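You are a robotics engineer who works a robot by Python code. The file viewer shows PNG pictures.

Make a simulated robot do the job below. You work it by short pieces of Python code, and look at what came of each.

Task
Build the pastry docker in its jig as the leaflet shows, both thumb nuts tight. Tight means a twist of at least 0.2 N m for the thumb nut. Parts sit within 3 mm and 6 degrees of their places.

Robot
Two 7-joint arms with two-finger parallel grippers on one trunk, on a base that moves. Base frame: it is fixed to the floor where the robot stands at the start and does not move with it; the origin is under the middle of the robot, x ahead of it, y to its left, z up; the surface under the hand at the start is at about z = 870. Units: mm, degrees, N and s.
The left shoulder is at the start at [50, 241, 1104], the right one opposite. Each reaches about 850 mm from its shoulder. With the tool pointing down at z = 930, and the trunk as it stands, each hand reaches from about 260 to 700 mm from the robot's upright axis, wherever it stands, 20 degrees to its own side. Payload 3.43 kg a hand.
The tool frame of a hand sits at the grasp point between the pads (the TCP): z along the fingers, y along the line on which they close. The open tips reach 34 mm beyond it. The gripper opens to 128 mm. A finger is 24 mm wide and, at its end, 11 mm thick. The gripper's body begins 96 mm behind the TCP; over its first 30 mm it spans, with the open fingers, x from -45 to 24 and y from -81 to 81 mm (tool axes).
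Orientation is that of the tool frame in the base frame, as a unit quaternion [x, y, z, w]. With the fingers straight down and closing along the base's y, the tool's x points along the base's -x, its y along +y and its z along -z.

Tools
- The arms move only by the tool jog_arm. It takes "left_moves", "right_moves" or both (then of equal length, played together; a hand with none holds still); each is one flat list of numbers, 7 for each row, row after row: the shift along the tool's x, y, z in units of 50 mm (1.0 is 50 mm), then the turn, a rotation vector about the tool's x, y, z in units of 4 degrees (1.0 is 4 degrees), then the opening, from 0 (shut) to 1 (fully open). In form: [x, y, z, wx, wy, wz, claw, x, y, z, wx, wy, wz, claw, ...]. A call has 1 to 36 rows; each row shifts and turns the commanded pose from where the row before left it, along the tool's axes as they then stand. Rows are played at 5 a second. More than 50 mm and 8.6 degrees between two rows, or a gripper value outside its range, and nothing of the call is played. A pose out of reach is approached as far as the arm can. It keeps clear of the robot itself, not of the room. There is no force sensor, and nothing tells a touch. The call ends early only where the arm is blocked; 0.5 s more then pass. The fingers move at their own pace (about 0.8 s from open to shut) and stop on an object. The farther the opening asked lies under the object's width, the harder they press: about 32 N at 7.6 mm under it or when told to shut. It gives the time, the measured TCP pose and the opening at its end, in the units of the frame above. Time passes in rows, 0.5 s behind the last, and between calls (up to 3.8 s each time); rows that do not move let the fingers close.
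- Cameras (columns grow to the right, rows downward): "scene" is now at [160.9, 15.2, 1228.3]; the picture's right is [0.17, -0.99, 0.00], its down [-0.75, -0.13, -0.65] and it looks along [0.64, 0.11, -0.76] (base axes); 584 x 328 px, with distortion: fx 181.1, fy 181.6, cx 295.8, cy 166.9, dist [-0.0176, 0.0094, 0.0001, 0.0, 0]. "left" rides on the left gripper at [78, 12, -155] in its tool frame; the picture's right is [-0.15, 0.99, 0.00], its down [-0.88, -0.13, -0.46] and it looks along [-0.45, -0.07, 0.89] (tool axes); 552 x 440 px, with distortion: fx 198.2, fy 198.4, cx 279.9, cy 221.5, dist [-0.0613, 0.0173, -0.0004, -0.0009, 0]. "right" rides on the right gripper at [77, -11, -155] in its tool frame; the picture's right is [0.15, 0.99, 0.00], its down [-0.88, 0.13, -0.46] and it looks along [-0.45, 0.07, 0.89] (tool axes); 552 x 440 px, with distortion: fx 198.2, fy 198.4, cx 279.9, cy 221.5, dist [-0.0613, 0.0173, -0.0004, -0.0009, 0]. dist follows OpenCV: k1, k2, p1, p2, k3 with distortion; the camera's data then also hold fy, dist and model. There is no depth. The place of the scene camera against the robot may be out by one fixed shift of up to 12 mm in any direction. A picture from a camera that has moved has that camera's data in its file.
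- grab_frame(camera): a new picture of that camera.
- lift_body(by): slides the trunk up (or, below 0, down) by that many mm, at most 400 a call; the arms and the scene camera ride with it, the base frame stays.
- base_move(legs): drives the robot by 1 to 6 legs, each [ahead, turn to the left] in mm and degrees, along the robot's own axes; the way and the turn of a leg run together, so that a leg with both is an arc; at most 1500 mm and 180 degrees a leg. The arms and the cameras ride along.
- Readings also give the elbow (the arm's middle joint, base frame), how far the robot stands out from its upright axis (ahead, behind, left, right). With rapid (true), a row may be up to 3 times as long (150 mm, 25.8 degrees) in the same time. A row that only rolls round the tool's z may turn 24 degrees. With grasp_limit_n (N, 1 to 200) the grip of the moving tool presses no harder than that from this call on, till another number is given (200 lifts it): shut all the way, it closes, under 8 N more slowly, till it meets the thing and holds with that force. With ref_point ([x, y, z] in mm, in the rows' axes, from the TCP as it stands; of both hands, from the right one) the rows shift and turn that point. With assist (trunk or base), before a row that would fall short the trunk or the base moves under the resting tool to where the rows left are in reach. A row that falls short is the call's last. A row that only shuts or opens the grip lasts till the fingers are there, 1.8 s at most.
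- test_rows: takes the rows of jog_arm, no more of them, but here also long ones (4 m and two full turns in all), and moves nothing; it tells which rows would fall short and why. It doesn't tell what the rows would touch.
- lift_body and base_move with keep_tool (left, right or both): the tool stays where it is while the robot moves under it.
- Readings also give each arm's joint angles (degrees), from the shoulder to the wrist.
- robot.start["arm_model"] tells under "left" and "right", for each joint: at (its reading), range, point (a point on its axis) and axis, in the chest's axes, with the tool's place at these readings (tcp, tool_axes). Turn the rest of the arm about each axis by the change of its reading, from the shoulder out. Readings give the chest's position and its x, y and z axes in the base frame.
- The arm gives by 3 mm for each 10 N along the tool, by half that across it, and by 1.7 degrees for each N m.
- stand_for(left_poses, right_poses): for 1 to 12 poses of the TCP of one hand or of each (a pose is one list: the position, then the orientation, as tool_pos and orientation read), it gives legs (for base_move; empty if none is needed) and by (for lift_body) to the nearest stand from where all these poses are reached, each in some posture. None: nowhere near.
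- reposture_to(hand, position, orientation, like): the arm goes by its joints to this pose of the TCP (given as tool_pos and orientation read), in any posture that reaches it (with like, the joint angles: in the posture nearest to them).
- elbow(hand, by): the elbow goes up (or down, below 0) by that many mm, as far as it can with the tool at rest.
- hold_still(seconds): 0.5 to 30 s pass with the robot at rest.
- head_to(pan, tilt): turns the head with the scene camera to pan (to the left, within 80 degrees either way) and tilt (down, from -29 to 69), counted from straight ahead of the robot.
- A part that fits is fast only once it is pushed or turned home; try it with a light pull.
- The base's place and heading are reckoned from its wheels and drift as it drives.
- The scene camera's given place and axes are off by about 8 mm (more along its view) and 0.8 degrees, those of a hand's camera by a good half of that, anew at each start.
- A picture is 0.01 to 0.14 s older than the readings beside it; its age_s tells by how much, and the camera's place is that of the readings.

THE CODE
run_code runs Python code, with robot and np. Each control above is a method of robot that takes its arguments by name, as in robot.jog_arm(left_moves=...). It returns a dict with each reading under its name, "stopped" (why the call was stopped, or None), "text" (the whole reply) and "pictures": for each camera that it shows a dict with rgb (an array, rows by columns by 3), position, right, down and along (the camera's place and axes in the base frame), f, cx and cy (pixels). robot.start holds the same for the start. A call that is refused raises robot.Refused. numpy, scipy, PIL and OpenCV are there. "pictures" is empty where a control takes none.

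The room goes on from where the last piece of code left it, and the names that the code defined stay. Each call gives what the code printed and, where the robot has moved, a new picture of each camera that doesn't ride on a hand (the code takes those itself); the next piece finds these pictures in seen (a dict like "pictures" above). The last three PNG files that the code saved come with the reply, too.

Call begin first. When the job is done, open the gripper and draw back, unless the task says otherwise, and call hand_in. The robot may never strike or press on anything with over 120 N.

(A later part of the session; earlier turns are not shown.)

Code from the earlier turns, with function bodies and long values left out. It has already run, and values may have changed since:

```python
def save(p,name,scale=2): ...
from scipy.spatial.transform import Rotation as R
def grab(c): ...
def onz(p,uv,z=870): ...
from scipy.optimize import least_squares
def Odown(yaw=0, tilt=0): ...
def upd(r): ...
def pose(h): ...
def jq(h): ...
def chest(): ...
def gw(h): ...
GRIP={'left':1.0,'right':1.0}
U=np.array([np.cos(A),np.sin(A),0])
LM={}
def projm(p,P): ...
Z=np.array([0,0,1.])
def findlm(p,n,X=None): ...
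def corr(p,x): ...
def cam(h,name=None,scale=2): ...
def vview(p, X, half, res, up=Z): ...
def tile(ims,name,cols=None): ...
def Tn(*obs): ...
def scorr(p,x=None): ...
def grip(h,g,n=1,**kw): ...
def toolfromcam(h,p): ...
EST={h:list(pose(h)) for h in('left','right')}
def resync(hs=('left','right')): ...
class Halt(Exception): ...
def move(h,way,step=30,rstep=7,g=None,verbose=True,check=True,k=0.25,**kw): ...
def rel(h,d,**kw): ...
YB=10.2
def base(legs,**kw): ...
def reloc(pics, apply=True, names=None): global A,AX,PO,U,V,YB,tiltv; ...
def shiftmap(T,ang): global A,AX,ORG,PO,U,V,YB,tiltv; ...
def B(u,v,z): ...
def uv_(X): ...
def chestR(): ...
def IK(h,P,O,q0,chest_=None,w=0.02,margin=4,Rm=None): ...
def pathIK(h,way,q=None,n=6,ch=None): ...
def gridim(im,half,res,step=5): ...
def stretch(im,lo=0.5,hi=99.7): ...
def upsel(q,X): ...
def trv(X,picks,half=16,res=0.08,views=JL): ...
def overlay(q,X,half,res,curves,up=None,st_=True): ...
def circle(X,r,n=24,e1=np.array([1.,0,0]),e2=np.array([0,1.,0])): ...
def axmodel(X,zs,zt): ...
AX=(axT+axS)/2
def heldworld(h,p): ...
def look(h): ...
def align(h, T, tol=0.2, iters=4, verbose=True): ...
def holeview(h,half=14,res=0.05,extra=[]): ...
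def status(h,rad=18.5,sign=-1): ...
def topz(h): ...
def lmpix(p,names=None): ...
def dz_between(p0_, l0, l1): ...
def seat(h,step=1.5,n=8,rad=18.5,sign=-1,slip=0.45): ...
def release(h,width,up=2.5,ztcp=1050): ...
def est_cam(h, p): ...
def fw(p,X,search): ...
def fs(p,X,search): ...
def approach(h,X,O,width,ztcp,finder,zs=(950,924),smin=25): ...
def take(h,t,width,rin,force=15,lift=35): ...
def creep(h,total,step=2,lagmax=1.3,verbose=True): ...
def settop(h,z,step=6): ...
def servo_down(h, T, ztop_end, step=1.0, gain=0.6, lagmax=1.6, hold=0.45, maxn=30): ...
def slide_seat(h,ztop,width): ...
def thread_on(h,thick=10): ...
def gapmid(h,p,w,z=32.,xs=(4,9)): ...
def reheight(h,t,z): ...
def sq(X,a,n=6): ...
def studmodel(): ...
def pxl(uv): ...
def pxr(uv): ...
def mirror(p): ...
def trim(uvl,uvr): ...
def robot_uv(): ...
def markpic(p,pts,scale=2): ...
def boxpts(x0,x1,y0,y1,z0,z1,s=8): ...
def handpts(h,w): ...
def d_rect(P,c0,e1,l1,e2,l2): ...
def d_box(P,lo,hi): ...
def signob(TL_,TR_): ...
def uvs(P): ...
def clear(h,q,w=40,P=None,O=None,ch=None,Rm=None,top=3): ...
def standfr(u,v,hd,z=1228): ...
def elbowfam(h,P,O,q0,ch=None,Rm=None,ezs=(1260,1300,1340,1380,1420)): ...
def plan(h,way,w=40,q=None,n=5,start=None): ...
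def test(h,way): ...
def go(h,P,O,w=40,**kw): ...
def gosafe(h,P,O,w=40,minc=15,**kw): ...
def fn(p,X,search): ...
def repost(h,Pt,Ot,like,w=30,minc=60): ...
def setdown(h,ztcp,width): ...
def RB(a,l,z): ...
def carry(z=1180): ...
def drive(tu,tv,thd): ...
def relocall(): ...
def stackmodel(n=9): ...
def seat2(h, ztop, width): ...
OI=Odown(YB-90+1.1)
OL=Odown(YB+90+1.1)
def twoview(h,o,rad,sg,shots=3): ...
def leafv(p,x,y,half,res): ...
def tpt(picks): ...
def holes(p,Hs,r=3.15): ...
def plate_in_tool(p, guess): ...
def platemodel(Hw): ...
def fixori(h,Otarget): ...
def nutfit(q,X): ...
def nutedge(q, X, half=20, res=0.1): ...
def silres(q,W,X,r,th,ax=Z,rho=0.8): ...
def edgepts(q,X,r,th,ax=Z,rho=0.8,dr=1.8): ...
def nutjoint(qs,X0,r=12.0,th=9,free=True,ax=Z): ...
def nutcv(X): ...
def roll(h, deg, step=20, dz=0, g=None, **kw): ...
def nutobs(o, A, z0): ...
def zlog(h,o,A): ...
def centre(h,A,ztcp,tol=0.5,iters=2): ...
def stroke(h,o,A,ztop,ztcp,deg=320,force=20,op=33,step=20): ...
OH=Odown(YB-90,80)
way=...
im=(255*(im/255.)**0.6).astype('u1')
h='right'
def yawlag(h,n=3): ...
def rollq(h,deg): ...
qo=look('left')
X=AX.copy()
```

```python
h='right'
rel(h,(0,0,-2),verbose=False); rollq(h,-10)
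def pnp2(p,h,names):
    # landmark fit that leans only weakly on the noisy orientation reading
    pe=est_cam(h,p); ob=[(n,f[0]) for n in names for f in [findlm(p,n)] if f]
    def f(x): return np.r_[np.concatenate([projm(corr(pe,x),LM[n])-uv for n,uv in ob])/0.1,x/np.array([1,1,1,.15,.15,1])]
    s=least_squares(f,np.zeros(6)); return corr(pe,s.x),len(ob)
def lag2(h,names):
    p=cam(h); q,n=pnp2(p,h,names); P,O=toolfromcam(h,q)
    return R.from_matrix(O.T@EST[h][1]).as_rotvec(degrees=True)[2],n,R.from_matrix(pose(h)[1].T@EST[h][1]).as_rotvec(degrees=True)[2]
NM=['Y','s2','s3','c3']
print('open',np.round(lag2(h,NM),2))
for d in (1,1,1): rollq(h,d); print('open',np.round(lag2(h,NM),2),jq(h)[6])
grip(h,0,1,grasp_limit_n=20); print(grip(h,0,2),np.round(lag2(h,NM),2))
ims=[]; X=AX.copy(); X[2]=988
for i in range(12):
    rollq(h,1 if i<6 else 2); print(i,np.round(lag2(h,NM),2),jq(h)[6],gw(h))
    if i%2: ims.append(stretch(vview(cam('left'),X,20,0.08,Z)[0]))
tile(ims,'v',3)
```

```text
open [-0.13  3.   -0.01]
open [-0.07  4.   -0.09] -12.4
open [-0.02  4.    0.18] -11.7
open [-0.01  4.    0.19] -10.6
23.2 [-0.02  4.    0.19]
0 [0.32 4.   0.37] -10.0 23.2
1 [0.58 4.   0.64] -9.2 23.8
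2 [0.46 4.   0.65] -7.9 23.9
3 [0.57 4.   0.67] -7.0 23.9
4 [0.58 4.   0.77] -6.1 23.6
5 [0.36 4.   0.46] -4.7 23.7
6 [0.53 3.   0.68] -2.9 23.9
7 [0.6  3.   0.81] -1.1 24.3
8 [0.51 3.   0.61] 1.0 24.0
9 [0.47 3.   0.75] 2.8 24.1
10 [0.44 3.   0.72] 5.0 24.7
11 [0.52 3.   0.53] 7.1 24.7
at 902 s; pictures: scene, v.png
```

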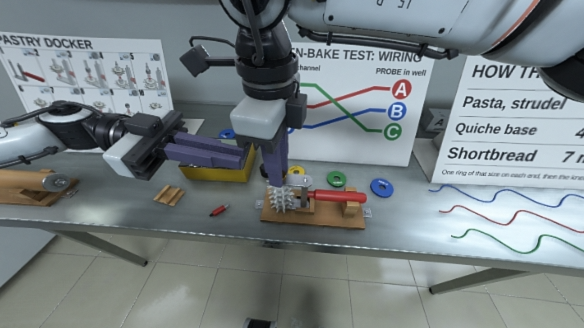

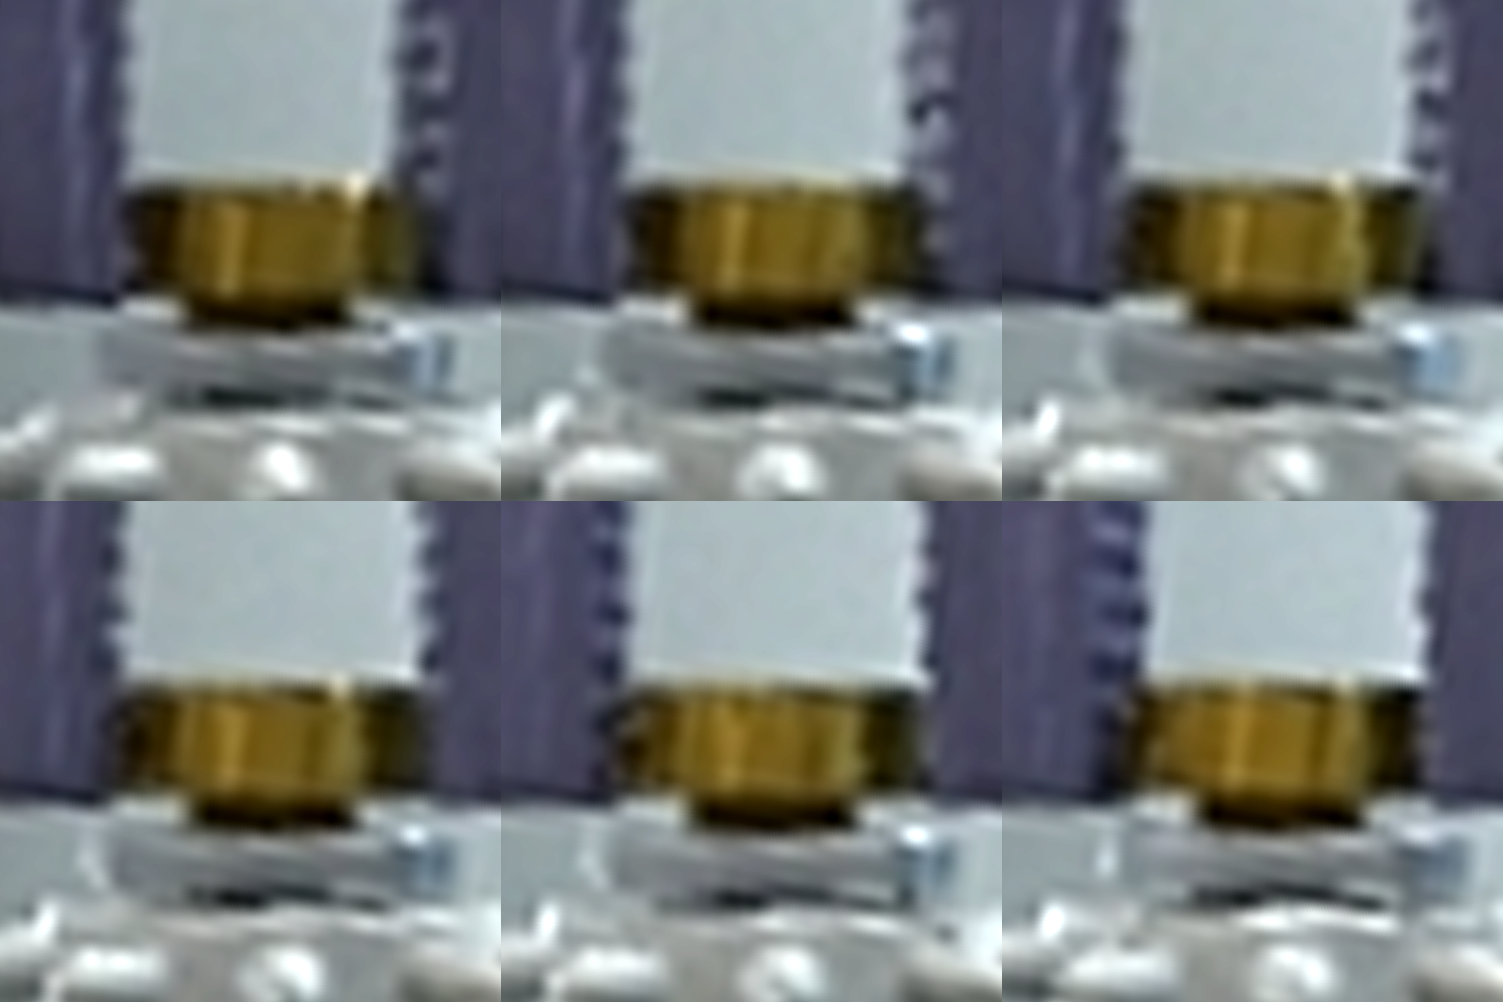

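```python
grip(h,34/128,2); rollq(h,-20); rollq(h,2); print('open',np.round(lag2(h,NM),2))
grip(h,0,1,grasp_limit_n=27); print(grip(h,0,2),np.round(lag2(h,NM),2))
ims=[]
for i in range(12):
    rollq(h,1 if i<4 else 3); print(i,np.round(lag2(h,NM),2),jq(h)[6],gw(h))
    if i%2: ims.append(stretch(vview(cam('left'),X,20,0.08,Z)[0]))
tile(ims,'v',3)
```

```text
open [0.37 4.   0.35]
23.0 [0.23 4.   0.19]
0 [0.71 4.   0.78] -10.2 23.0
1 [0.78 4.   0.8 ] -9.3 22.9
2 [0.73 4.   0.74] -8.3 22.9
3 [0.78 4.   0.76] -7.1 22.9
4 [0.81 3.   0.82] -3.9 22.9
5 [0.69 3.   0.72] -1.2 23.1
6 [0.75 3.   0.8 ] 1.8 23.2
7 [0.68 3.   0.64] 4.7 23.3
8 [0.71 3.   0.8 ] 7.7 23.7
9 [0.54 3.   0.64] 10.9 23.9
10 [0.64 3.   0.64] 14.1 24.3
11 [0.78 3.   0.88] 16.7 24.4
at 914 s; pictures: scene, v.png
```

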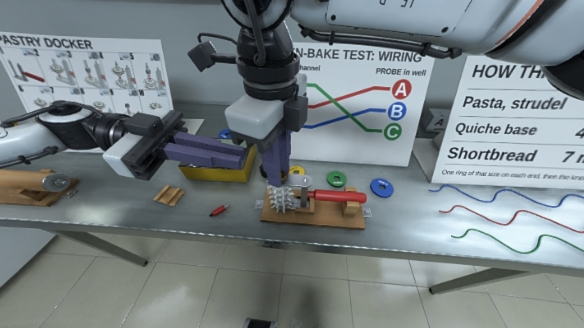

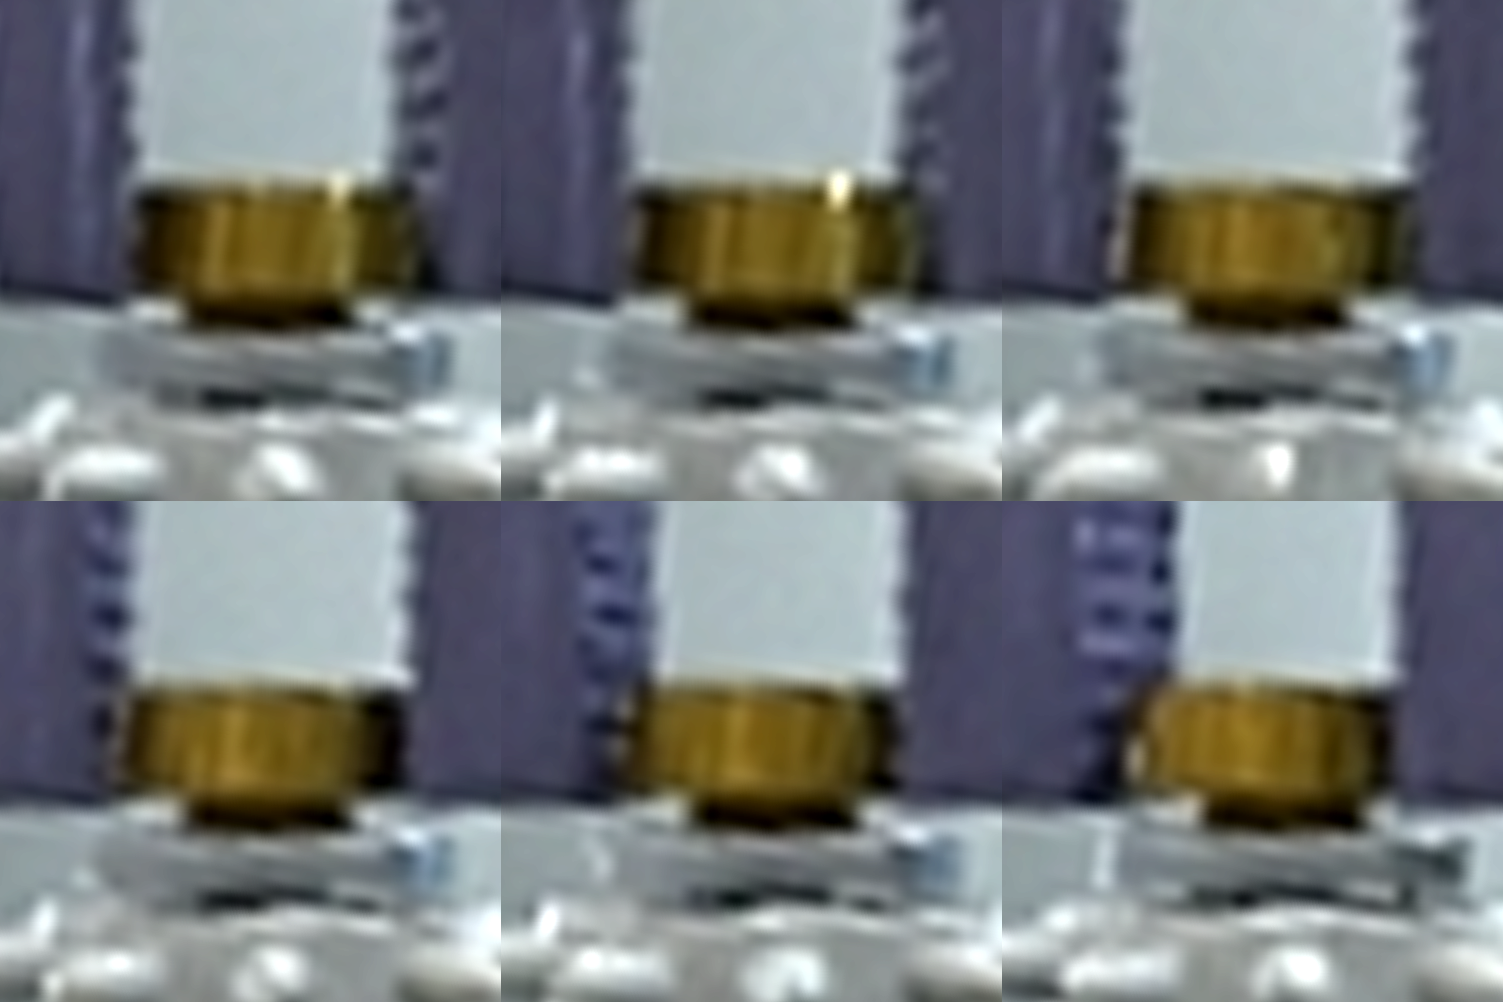

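```python
grip(h,36/128,2); print('opened',np.round(lag2(h,NM),2)); rollq(h,-32)
L=[]
for i in range(10):
    rollq(h,1 if i<4 else 3); l=lag2(h,NM); L.append(l); print(i,np.round(l,2),jq(h)[6],gw(h))
print(np.mean(L,0))
q=look(h); P,O=toolfromcam(h,q); print(uv_(P),np.degrees(O[:2,2]))
tile([stretch(vview(cam('left'),X,30,0.08,Z)[0]),overlay(q,AX+Z*3,30,0.08,nutcv(AX+Z*3),U)],'v',2)
```

```text
opened [0.04 3.   0.23]
0 [0.07 3.   0.15] -13.3 36.3
1 [0.03 3.   0.01] -12.3 36.3
2 [-0.02  3.    0.18] -11.5 36.3
3 [-0.05  4.    0.03] -10.2 36.3
4 [0.21 4.   0.24] -7.7 36.3
5 [0.08 3.   0.39] -4.6 36.3
6 [ 0.    3.   -0.03] -1.5 36.3
7 [0.26 3.   0.29] 1.3 36.3
8 [0.08 3.   0.13] 4.3 36.3
9 [0.14 3.   0.13] 7.3 36.3
[0.08 3.2  0.15]
[ 309.68  104.93 1017.51] [-0.01  0.21]
at 925 s; pictures: scene, v.png
```

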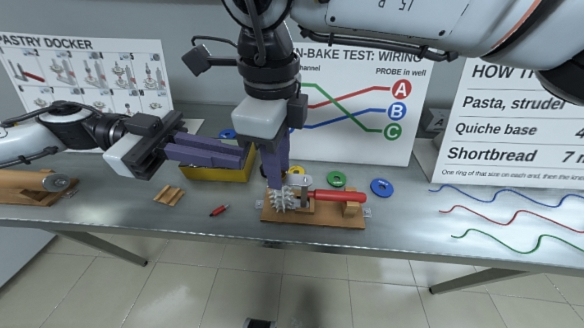

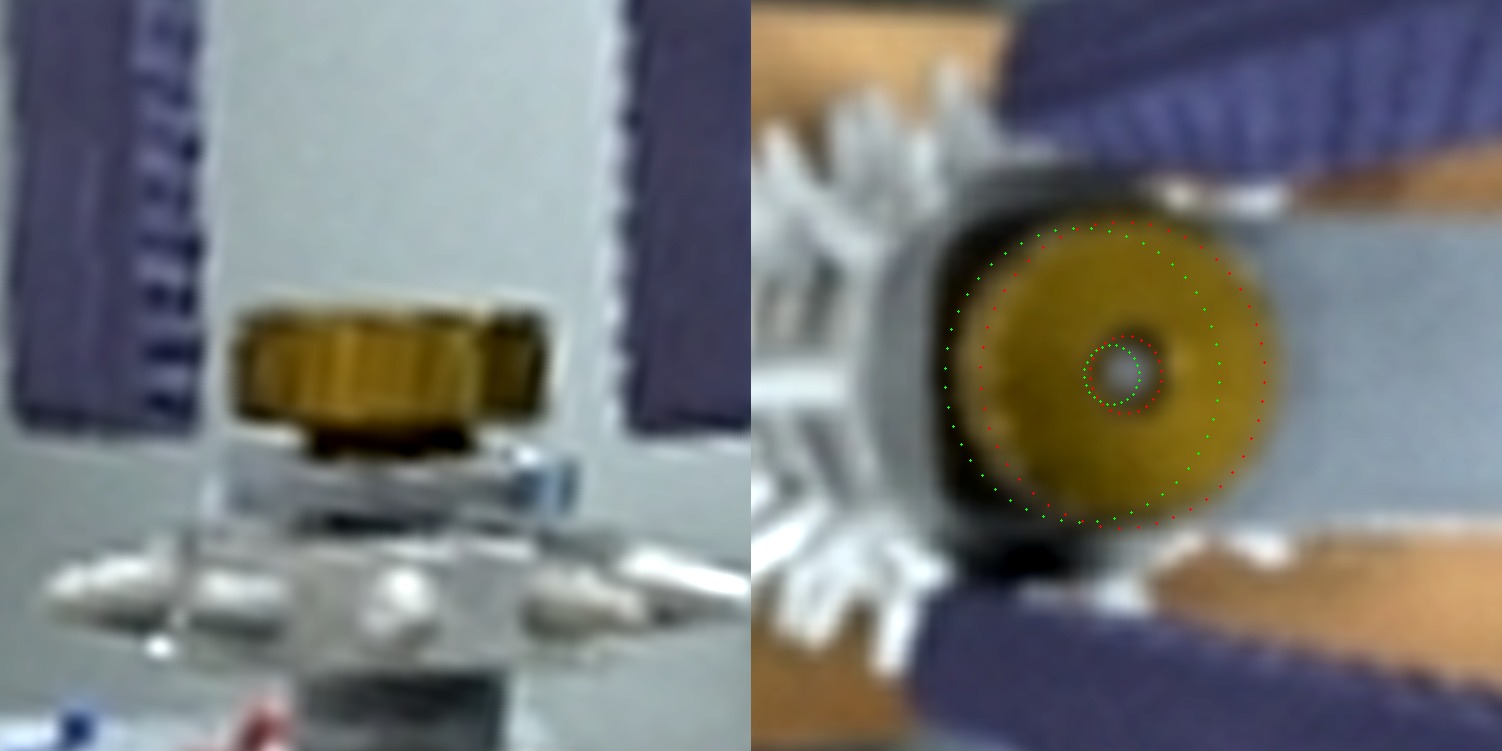

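```python
rel('right',(0,0,15),step=5,verbose=False); rel('right',(0,0,30),verbose=False)
move('right',[(B(313,-110,1070),OI)])
move('left',[(B(305,230,1075),OH),(B(305,250,1075),Odown(YB-90,50)),(B(305,250,1075),Odown(YB+90,-50)@R.from_euler('z',-90,degrees=True).as_matrix()),(B(305,250,1075),Odown(YB+90,-50)),(B(305,250,1075),OL)],step=30,rstep=8)
```

```text
right at [ 330.3  -49.6 1068.8] err [ 1.88 -0.   -1.2 ] ang [0.12, -0.4, -0.03] grip 36.3 q [109.4  40.2 -83.5 110.4 -69.3 102.  -17.9] cz 1149.6 t 928.4
left at [ 257.5  303.4 1076.4] err [0.23 0.01 1.4 ] ang [0.06, 0.25, 0.38] grip 12.4 q [102.2  49.3 -72.8 113.9 -71.  110.4 -19.3] cz 1149.8 t 936.6
at 937 s; pictures: scene
```

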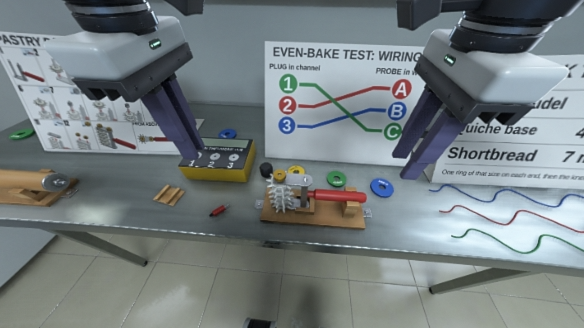

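```python
import linecache,re
ks=sorted([k for k in linecache.cache if re.fullmatch(r'code\d+',k)],key=lambda s:int(s[4:]))
src={int(k[4:]):''.join(linecache.cache[k][2]) for k in ks}
print(len(src),[i for i,s in src.items() if 'robot.elbow' in s],[i for i,s in src.items() if 'gosafe(' in s],[i for i,s in src.items() if 'drive(' in s])
```

```text
147 [82, 87, 89, 91, 146] [83, 84, 86, 87, 92, 95, 96, 104, 105, 109, 146] [97, 146]
at 937 s; pictures: none, as the robot has not moved
```

```python
r=upd(robot.lift_body(by=float(1225-chest()[2]))); resync(); print(chest(),r['stands out'])
carry()
robot.head_to(pan=75,tilt=45); s1=scorr(grab('scene')); robot.head_to(pan=45,tilt=25); s2=scorr(grab('scene'))
pts=[B(u,v,0) for u in (-300,0,300) for v in (300,600,900,1200)]
tile([markpic(s1,pts),markpic(s2,pts)],'w',1); print(robot_uv())
```

```text
[ -78.    31.1 1225.9] [453.0, 280.0, 530.0, 487.0]
[116.5  49.5 -85.3 110.5 -64.3 106.5   5.3] [116.3  49.1 -85.  110.5 -64.2 106.3   5.7]
(np.float64(-75.67648017364243), np.float64(44.719329748665466), np.float64(-0.3226907329806803))
at 944 s; pictures: scene, w.png
```

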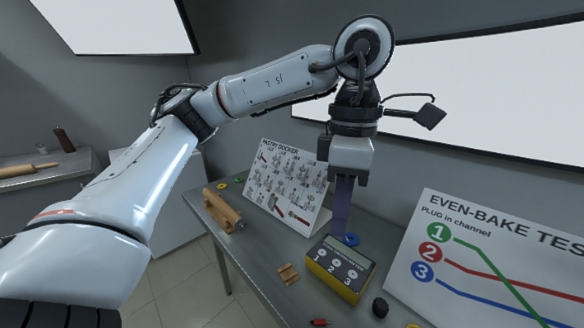

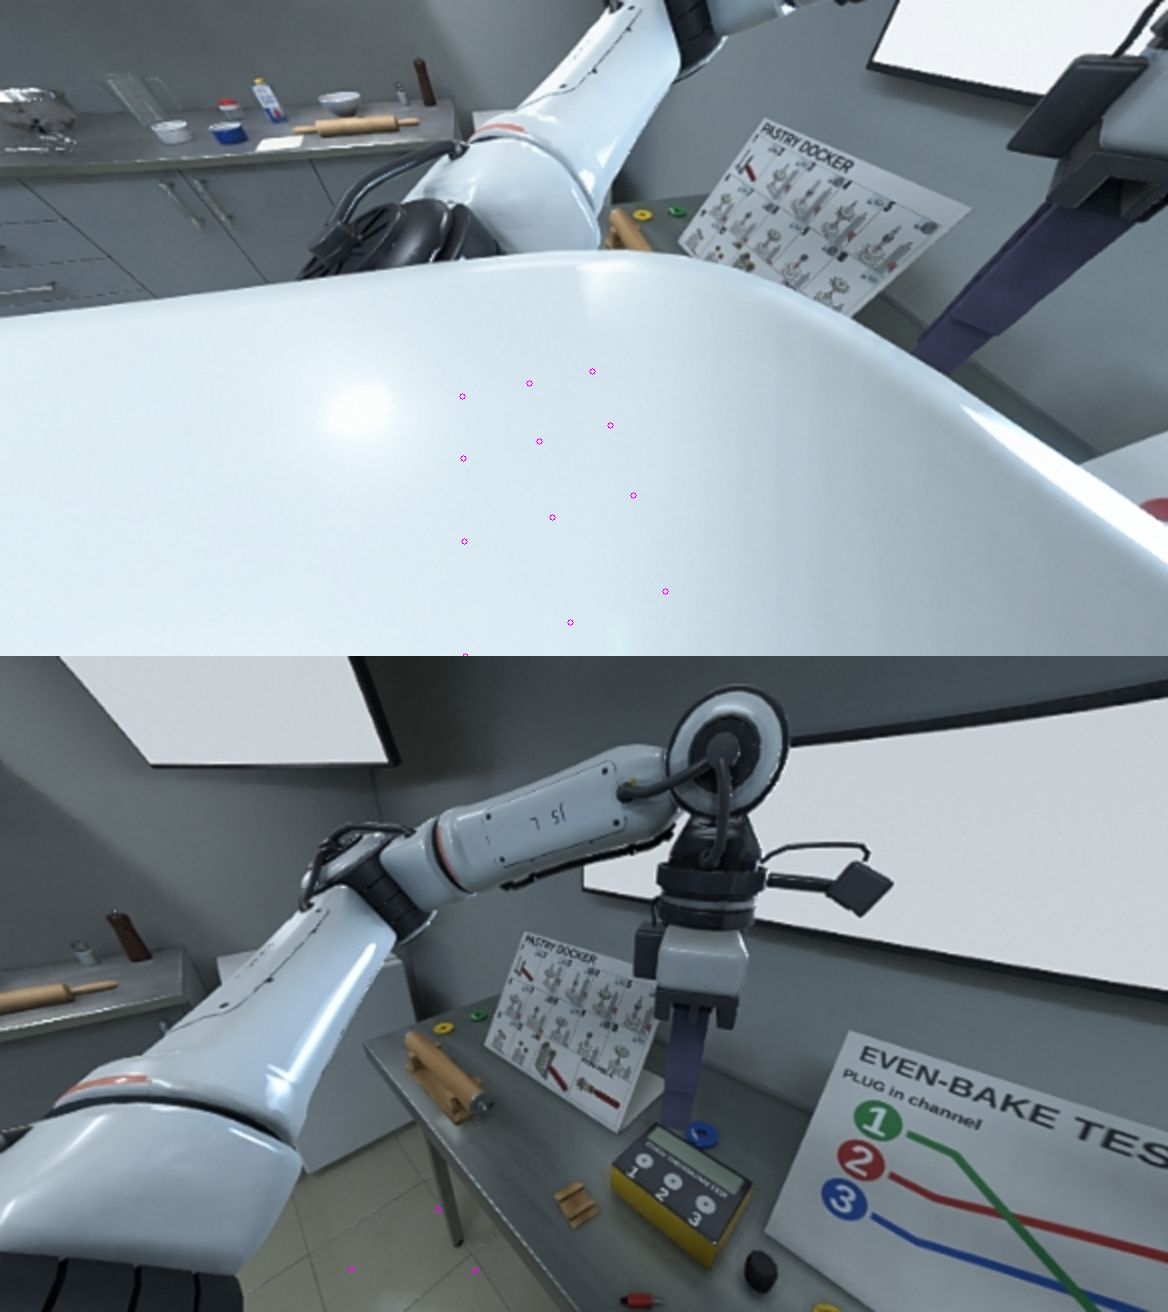

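```python
u,v,hd=robot_uv(); tu,tv=-12,590
ang=np.degrees(np.arctan2(tv-v,tu-u)); dist=np.hypot(tv-v,tu-u); print(ang,dist)
robot.head_to(pan=0,tilt=45)
base([[0,float(ang-hd)]]); print(robot_uv()); s1=scorr(grab('scene'))
tile([markpic(s1,pts+list(LM.values()))],'w',1)
print('counter foot',uv_(onz(s1,(292,120),0)))
```

```text
83.33931347703657 548.9860685637195
base [-77.6, 31.7, 93.8] [446.0, 280.0, 526.0, 525.0] t 949.7
(np.float64(-72.41017512213503), np.float64(41.39348379455134), np.float64(83.67730926701931))
counter foot [ 107.29 2489.94    0.  ]
at 950 s; pictures: scene, w.png
```

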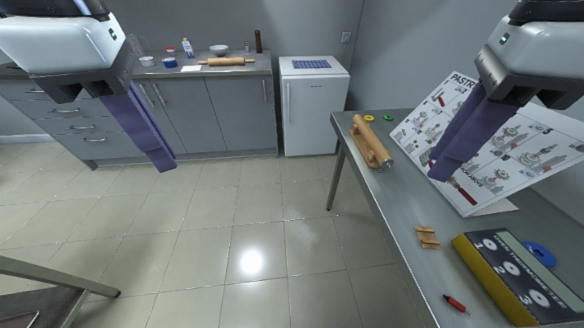

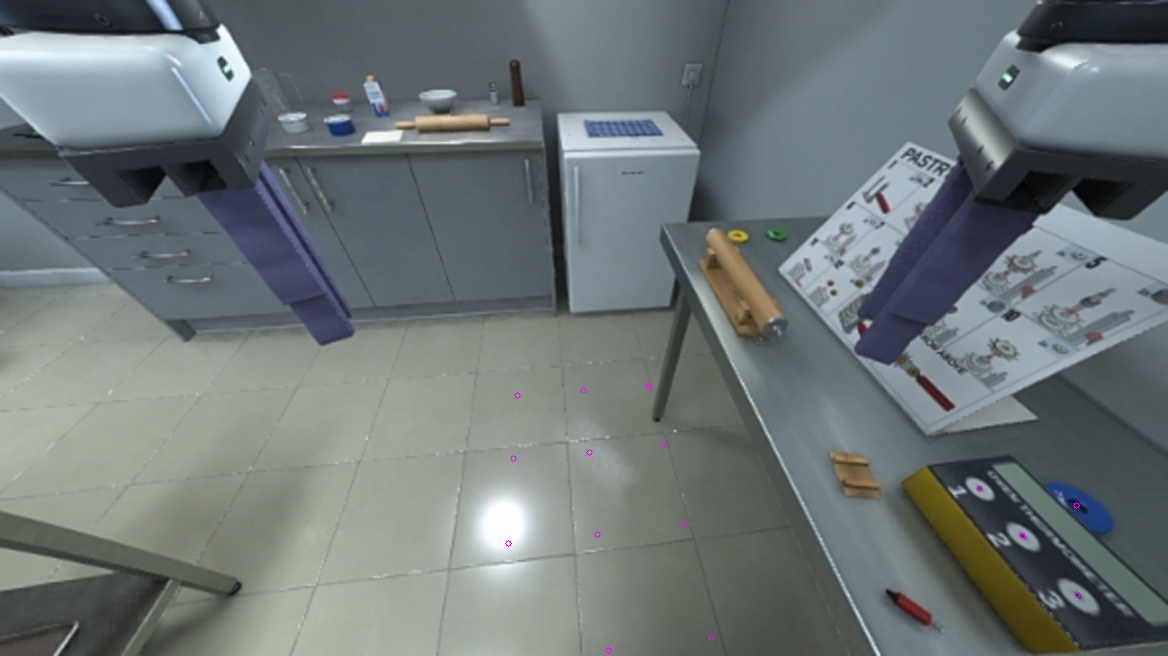

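```python
u,v,hd=robot_uv(); base([[float(np.hypot(tv-v,tu-u)),0]]); print(robot_uv())
u,v,hd=robot_uv(); base([[0,float(-40-hd)]]); print(robot_uv(),uv_(EST['left'][0]),uv_(EST['right'][0]))
robot.head_to(pan=0,tilt=40); ps=scorr(grab('scene')); pl=cam('left'); pr=cam('right')
tile([markpic(ps,LM.values()),markpic(pr,LM.values())],'w',1)
for q in (ps,pr,pl):
    try: reloc([q],False)
    except Exception as e: print(e)
```

```text
base [-119.8, 569.3, 94.6] [445.0, 280.0, 526.0, 524.0] t 952.9
(np.float64(-19.466525407217066), np.float64(578.0419441062008), np.float64(84.47730926701931))
base [-120.0, 568.6, -29.8] [446.0, 280.0, 526.0, 524.0] t 958.5
(np.float64(-19.78644175995346), np.float64(577.387991869985), np.float64(-39.92269073298068)) [ 408.08  499.88 1181.24] [ 135.88  177.52 1181.45]
reloc 5 [ 1.15 -6.94  0.33] rms px 0.02
reloc 3 [ 1.23 -6.63  0.17] rms px 0.04
reloc 3 [ 1.81 -6.49  0.21] rms px 0.06
at 960 s; pictures: scene, w.png
```

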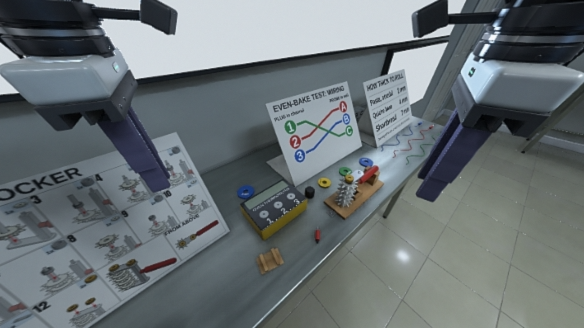

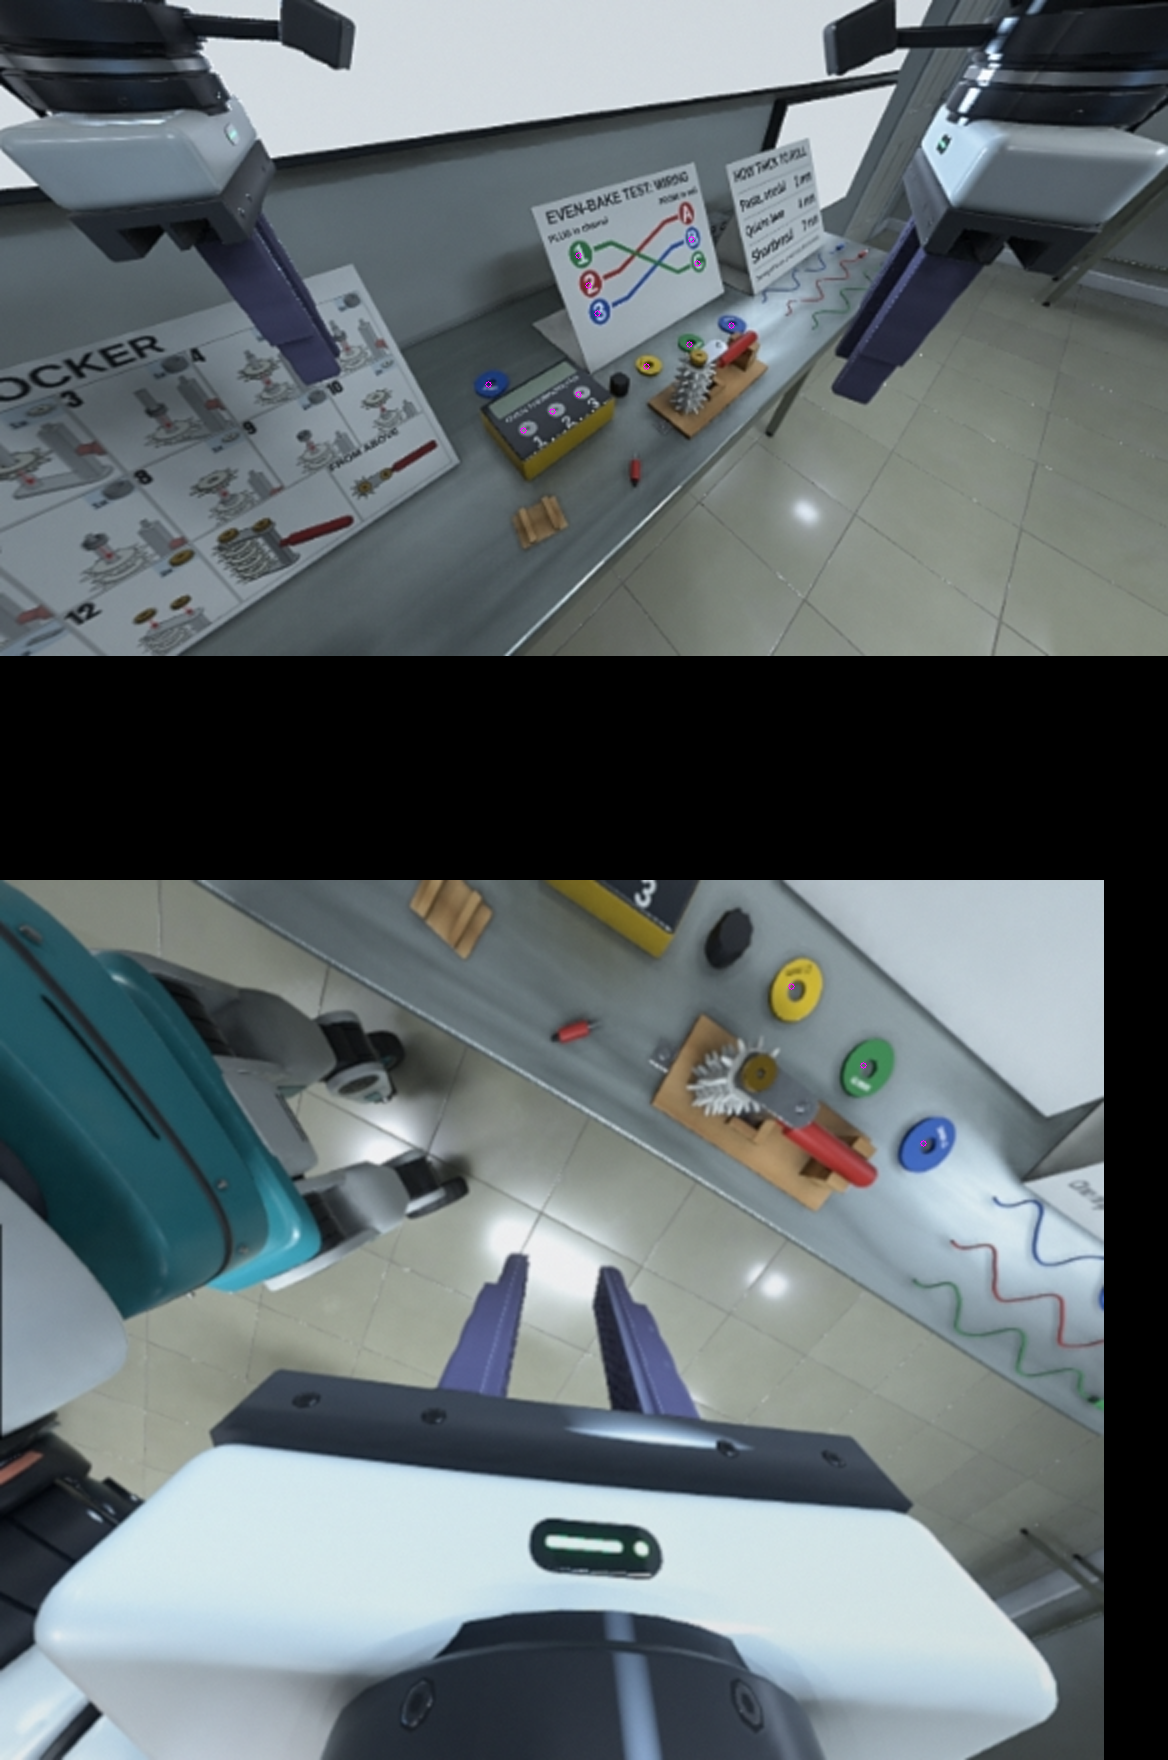

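```python
reloc([ps,pl,pr]); print(robot_uv())
robot.head_to(pan=50,tilt=30)
ways=[(B(540,640,1220),Odown(YB+179,-12)),(B(590,800,1220),Odown(YB+179,-25))]
plan('left',ways); print(test('left',ways))
```

```text
reloc 11 [ 1.43 -6.68 -0.01] rms px 0.17
(np.float64(-20.097885762846097), np.float64(584.1161623209771), np.float64(-39.91083030667746))
[ 540.  640. 1220.] q [ 135.   70. -101.  106.  -78.  113.   74.] err 0.0 elbow [ 426.  900. 1312.] (56, 'fingers', 'leaf')
[ 590.  800. 1220.] q [ 86.  97. -45. 110. -96. 113.  46.] err 25.3 elbow [ 356.  991. 1242.] (45, 'fingers', 'leaf')
left hand would fall short: row 2 (row 2: joint 1, 6 at its end (1 is at the shoulder); short by 64.0 mm and 5.0 degrees; another posture of the arm reaches the last pose; with assist the robot looks for a place from which the rows are in reach)
at 961 s; pictures: scene
```

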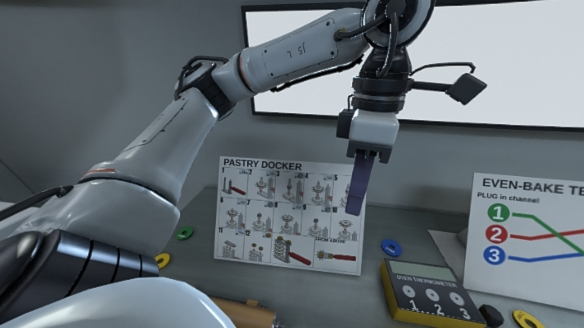

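```python
ways=[(B(480,560,1215),Odown(YB+140,-5)),(B(575,650,1215),Odown(YB+179,-6)),(B(595,840,1210),Odown(YB+165,-6))]
plan('left',ways); tt=test('left',ways); print(tt)
if 'every row' in tt:
    move('left',ways[:2],g=40/128); n1=cam('left'); sA=scorr(grab('scene'))
    move('left',ways[2:]); n2=cam('left'); sB=scorr(grab('scene'))
    save(n1,'n1.png',2); save(n2,'n2.png',2); save(sA,'n3.png',3)
```

```text
[ 480.  560. 1215.] q [124.  60. -90. 105. -68. 110.  49.] err 0.0 elbow [ 450.  845. 1323.] (87, 'fingers', 'leaf')
[ 575.  650. 1215.] q [ 134.   68. -104.   94.  -78.  113.   64.] err 0.0 elbow [ 431.  891. 1315.] (43, 'fingers', 'leaf')
[ 595.  840. 1210.] q [ 168.   78. -142.   77.  -85.  113.   18.] err 53.4 elbow [ 391.  949. 1299.] (31, 'cam', 'frame')
left hand would fall short: row 3 (row 3: joint 1, 6 at its end (1 is at the shoulder); short by 86.0 mm and 6.0 degrees; another posture of the arm reaches the last pose; with assist the robot looks for a place from which the rows are in reach)
at 961 s; pictures: scene
```

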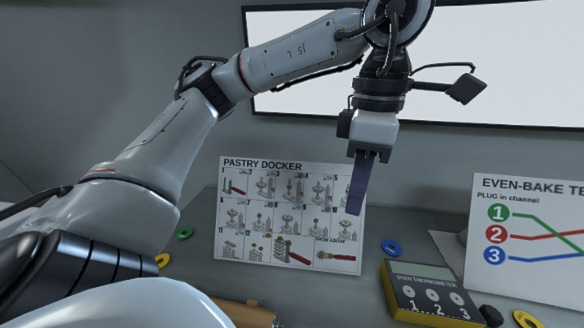

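```python
ways=[(B(480,560,1215),Odown(YB+140,-5)),(B(585,620,1215),Odown(YB+179,-6)),(B(590,740,1210),Odown(YB+179,-3))]
plan('left',ways); tt=test('left',ways); print(tt)
move('left',ways[:2],g=40/128); n1=cam('left'); sA=scorr(grab('scene')); save(n1,'n1.png',2); save(sA,'n3.png',3)
if 'every row' in tt:
    move('left',ways[2:]); n2=cam('left'); sB=scorr(grab('scene')); save(n2,'n2.png',2)
```

```text
[ 480.  560. 1215.] q [124.  60. -90. 105. -68. 110.  49.] err 0.0 elbow [ 450.  845. 1323.] (87, 'fingers', 'leaf')
[ 585.  620. 1215.] q [126.  64. -97.  89. -80. 113.  65.] err 0.0 elbow [ 445.  864. 1316.] (42, 'fingers', 'leaf')
[ 590.  740. 1210.] q [ 164.   75. -137.   90.  -76.  113.   50.] err 0.0 elbow [ 395.  940. 1314.] (29, 'cam', 'frame')
every row is in reach
left at [ 468.3  708.5 1215.1] err [-1.1  -1.65  0.1 ] ang [0.08, 0.14, 0.2] grip 39.8 q [127.7  63.3 -98.9  89.5 -78.6 112.5  65.5] cz 1225.2 t 964.6
left at [ 451.5  830.3 1211.5] err [-1.76  1.13  1.5 ] ang [-0.34, -0.25, 0.06] grip 39.8 q [ 158.9   76.3 -129.8   90.3  -77.9  115.4   50.1] cz 1225.5 t 966.1
at 966 s; pictures: scene, n1.png, n3.png, n2.png
```

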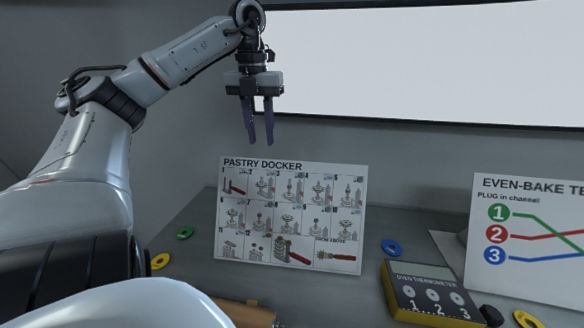

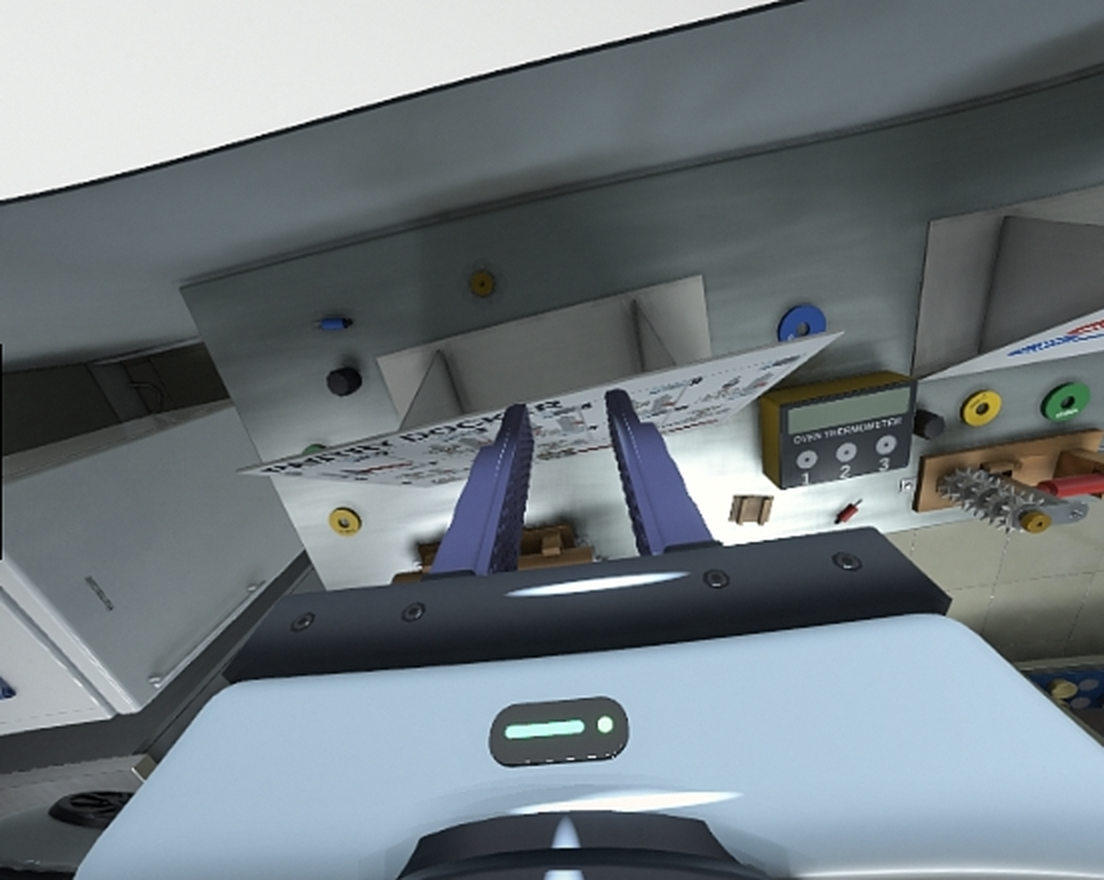

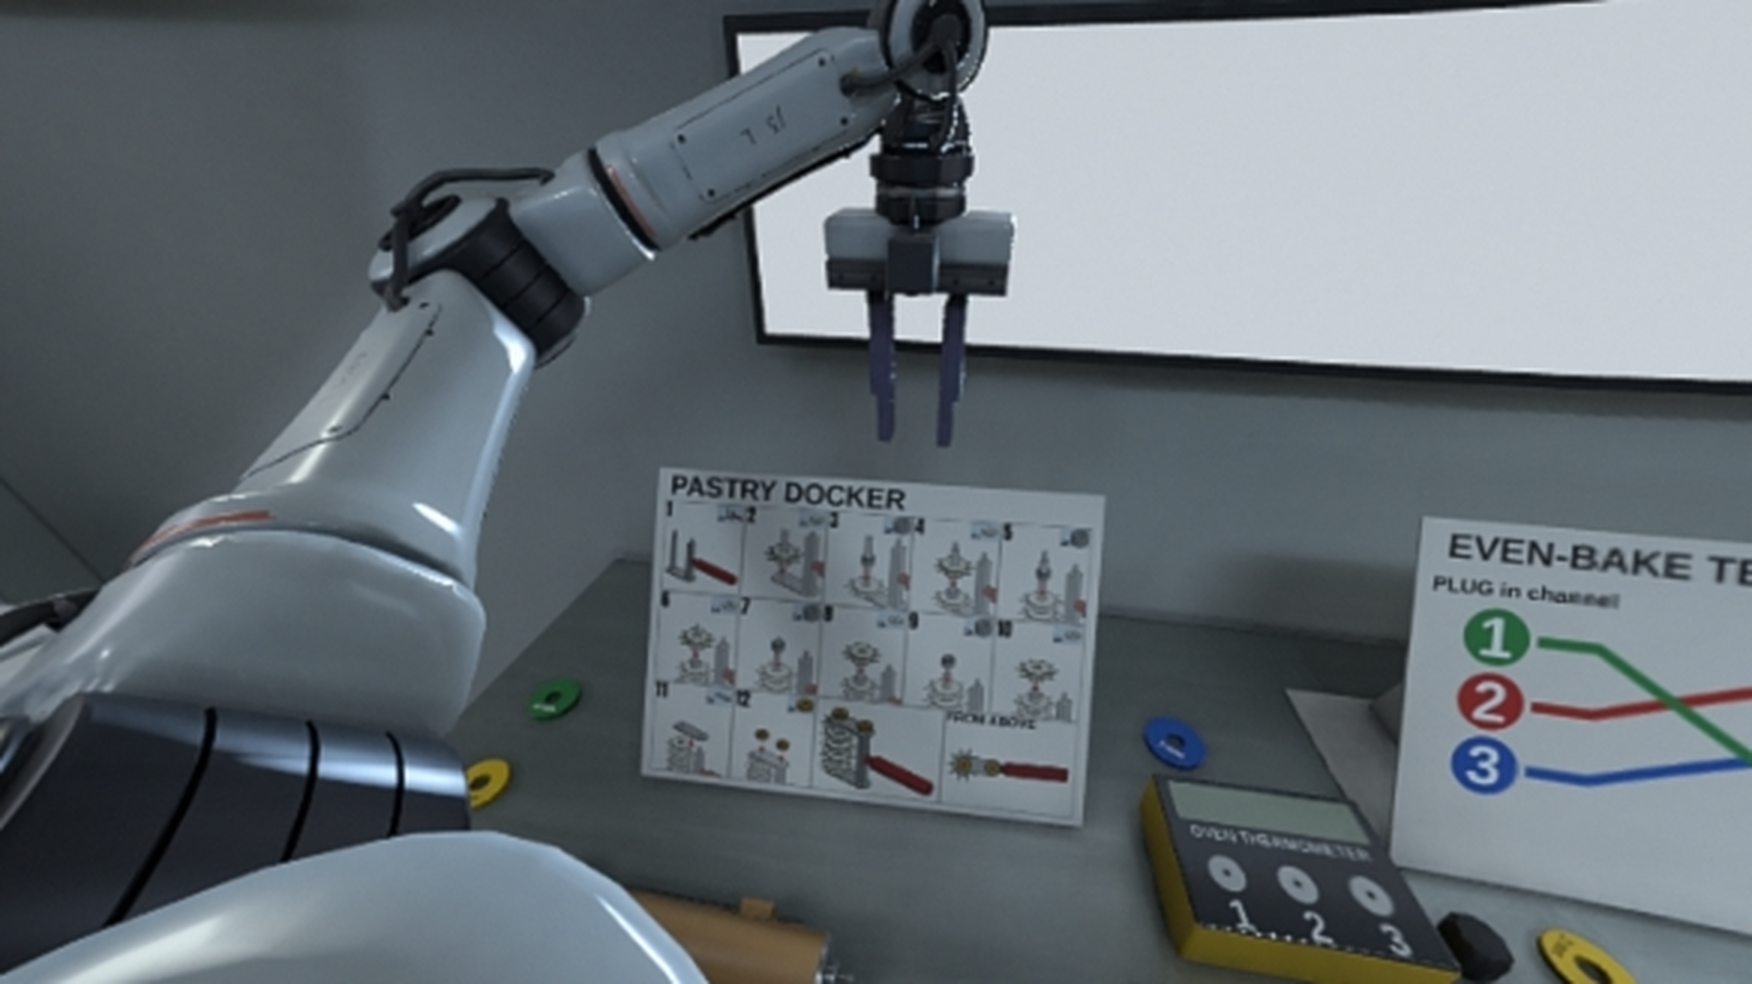

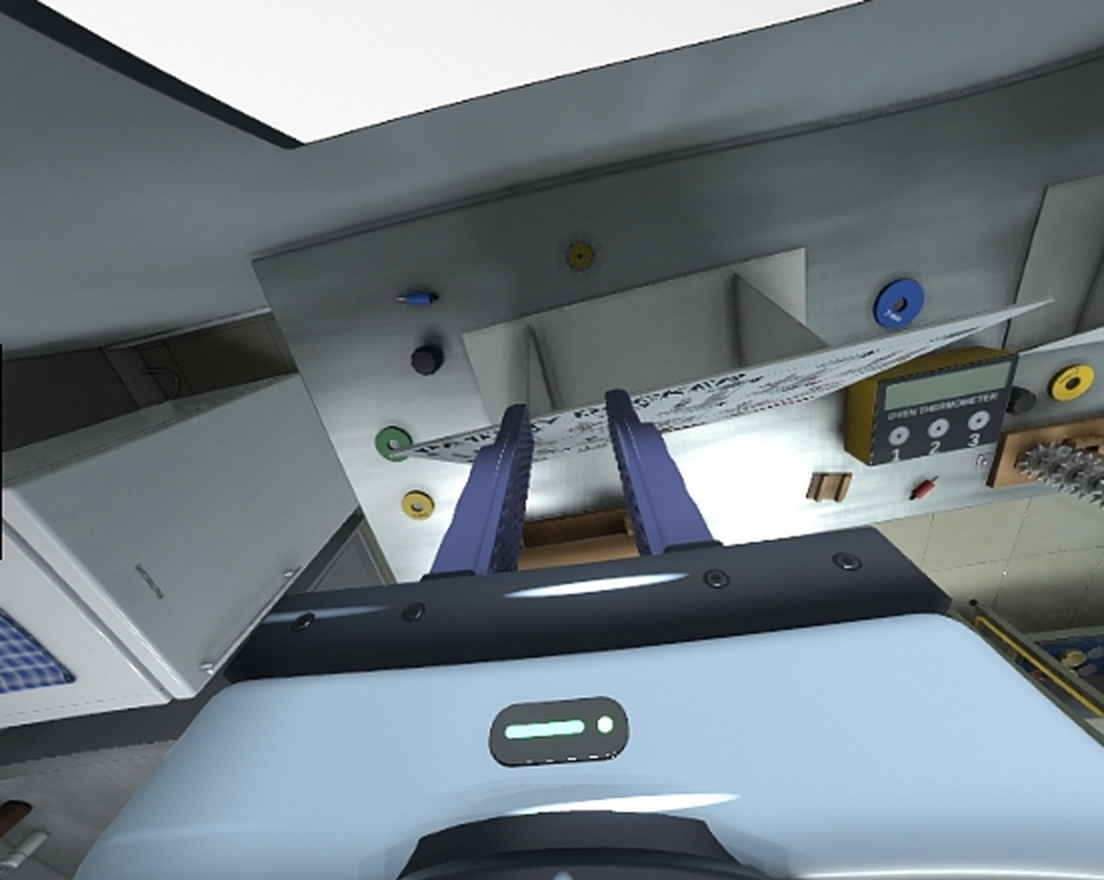

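```python
print('TL',Tn((n1,2,(236,471)),(n2,2,(388,453)),(sA,3,(660,467)))[1:])
print('TR',Tn((n1,2,(843,332)),(n2,2,(1054,299)),(sA,3,(1105,495)))[1:])
print('nut',Tn((n1,2,(482,284)),(n2,2,(579,256)))[1:],uv_(onz(n1,(np.array((482,284))+.5)/2-.5,882)),uv_(onz(n2,(np.array((579,256))+.5)/2-.5,882)))
print('corner',Tn((n1,2,(181,288)),(n2,2,(253,261)))[1:])
print('foot L',Tn((n1,2,(377,356)),(n2,2,(463,333)))[1:],'foot R',Tn((n1,2,(702,276)),(n2,2,(805,248)))[1:])
print('gusset L',Tn((n1,2,(441,350)),(n2,2,(530,326)))[1:],'R',Tn((n1,2,(634,300)),(n2,2,(735,274)))[1:])
print('knob top',Tn((n1,2,(341,383)),(n2,2,(425,360)))[1:],'plug',Tn((n1,2,(335,324)),(n2,2,(419,298)))[1:])
print('window outer corner',Tn((n2,2,(288,149)),(sA,3,(757,345)))[1:],'glass corner',Tn((n2,2,(305,142)),(sA,3,(765,333)))[1:])
move('left',[(B(540,680,1215),Odown(YB+170,-3)),(B(430,620,1170),Odown(YB+120,-3))])
```

```text
TL (array([ 571.07,  866.85, 1136.58]), [1.05, 1.35, 0.71])
TR (array([ 599.  ,  447.88, 1136.95]), [1.6, 1.43, 0.72])
nut (array([674.26, 712.17, 874.13]), [0.82, 0.82]) [673.03 710.64 882.  ] [674.87 712.37 882.  ]
corner (array([ 743.64, 1102.02,  866.25]), [0.76, 0.76])
foot L (array([613.61, 867.83, 875.01]), [0.33, 0.33]) foot R (array([639.83, 450.63, 873.59]), [1.49, 1.49])
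gusset L (array([605.99, 784.76, 868.38]), [0.68, 0.68]) R (array([625.08, 534.59, 877.83]), [0.77, 0.77])
knob top (array([590.59, 920.43, 887.63]), [1.29, 1.29]) plug (array([662.9 , 910.97, 871.62]), [1.04, 1.04])
window outer corner (array([ 716.85,  815.99, 1220.81]), [0.11, 0.11]) glass corner (array([ 712.21,  802.65, 1235.4 ]), [0.66, 0.66])
left at [ 315.4  683.2 1172.1] err [-1.41  0.26  2.1 ] ang [0.04, 0.07, -0.06] grip 39.8 q [ 146.5   72.2 -114.2  122.8  -61.3  103.7   31.1] cz 1223.5 t 968.8
at 969 s; pictures: scene
```

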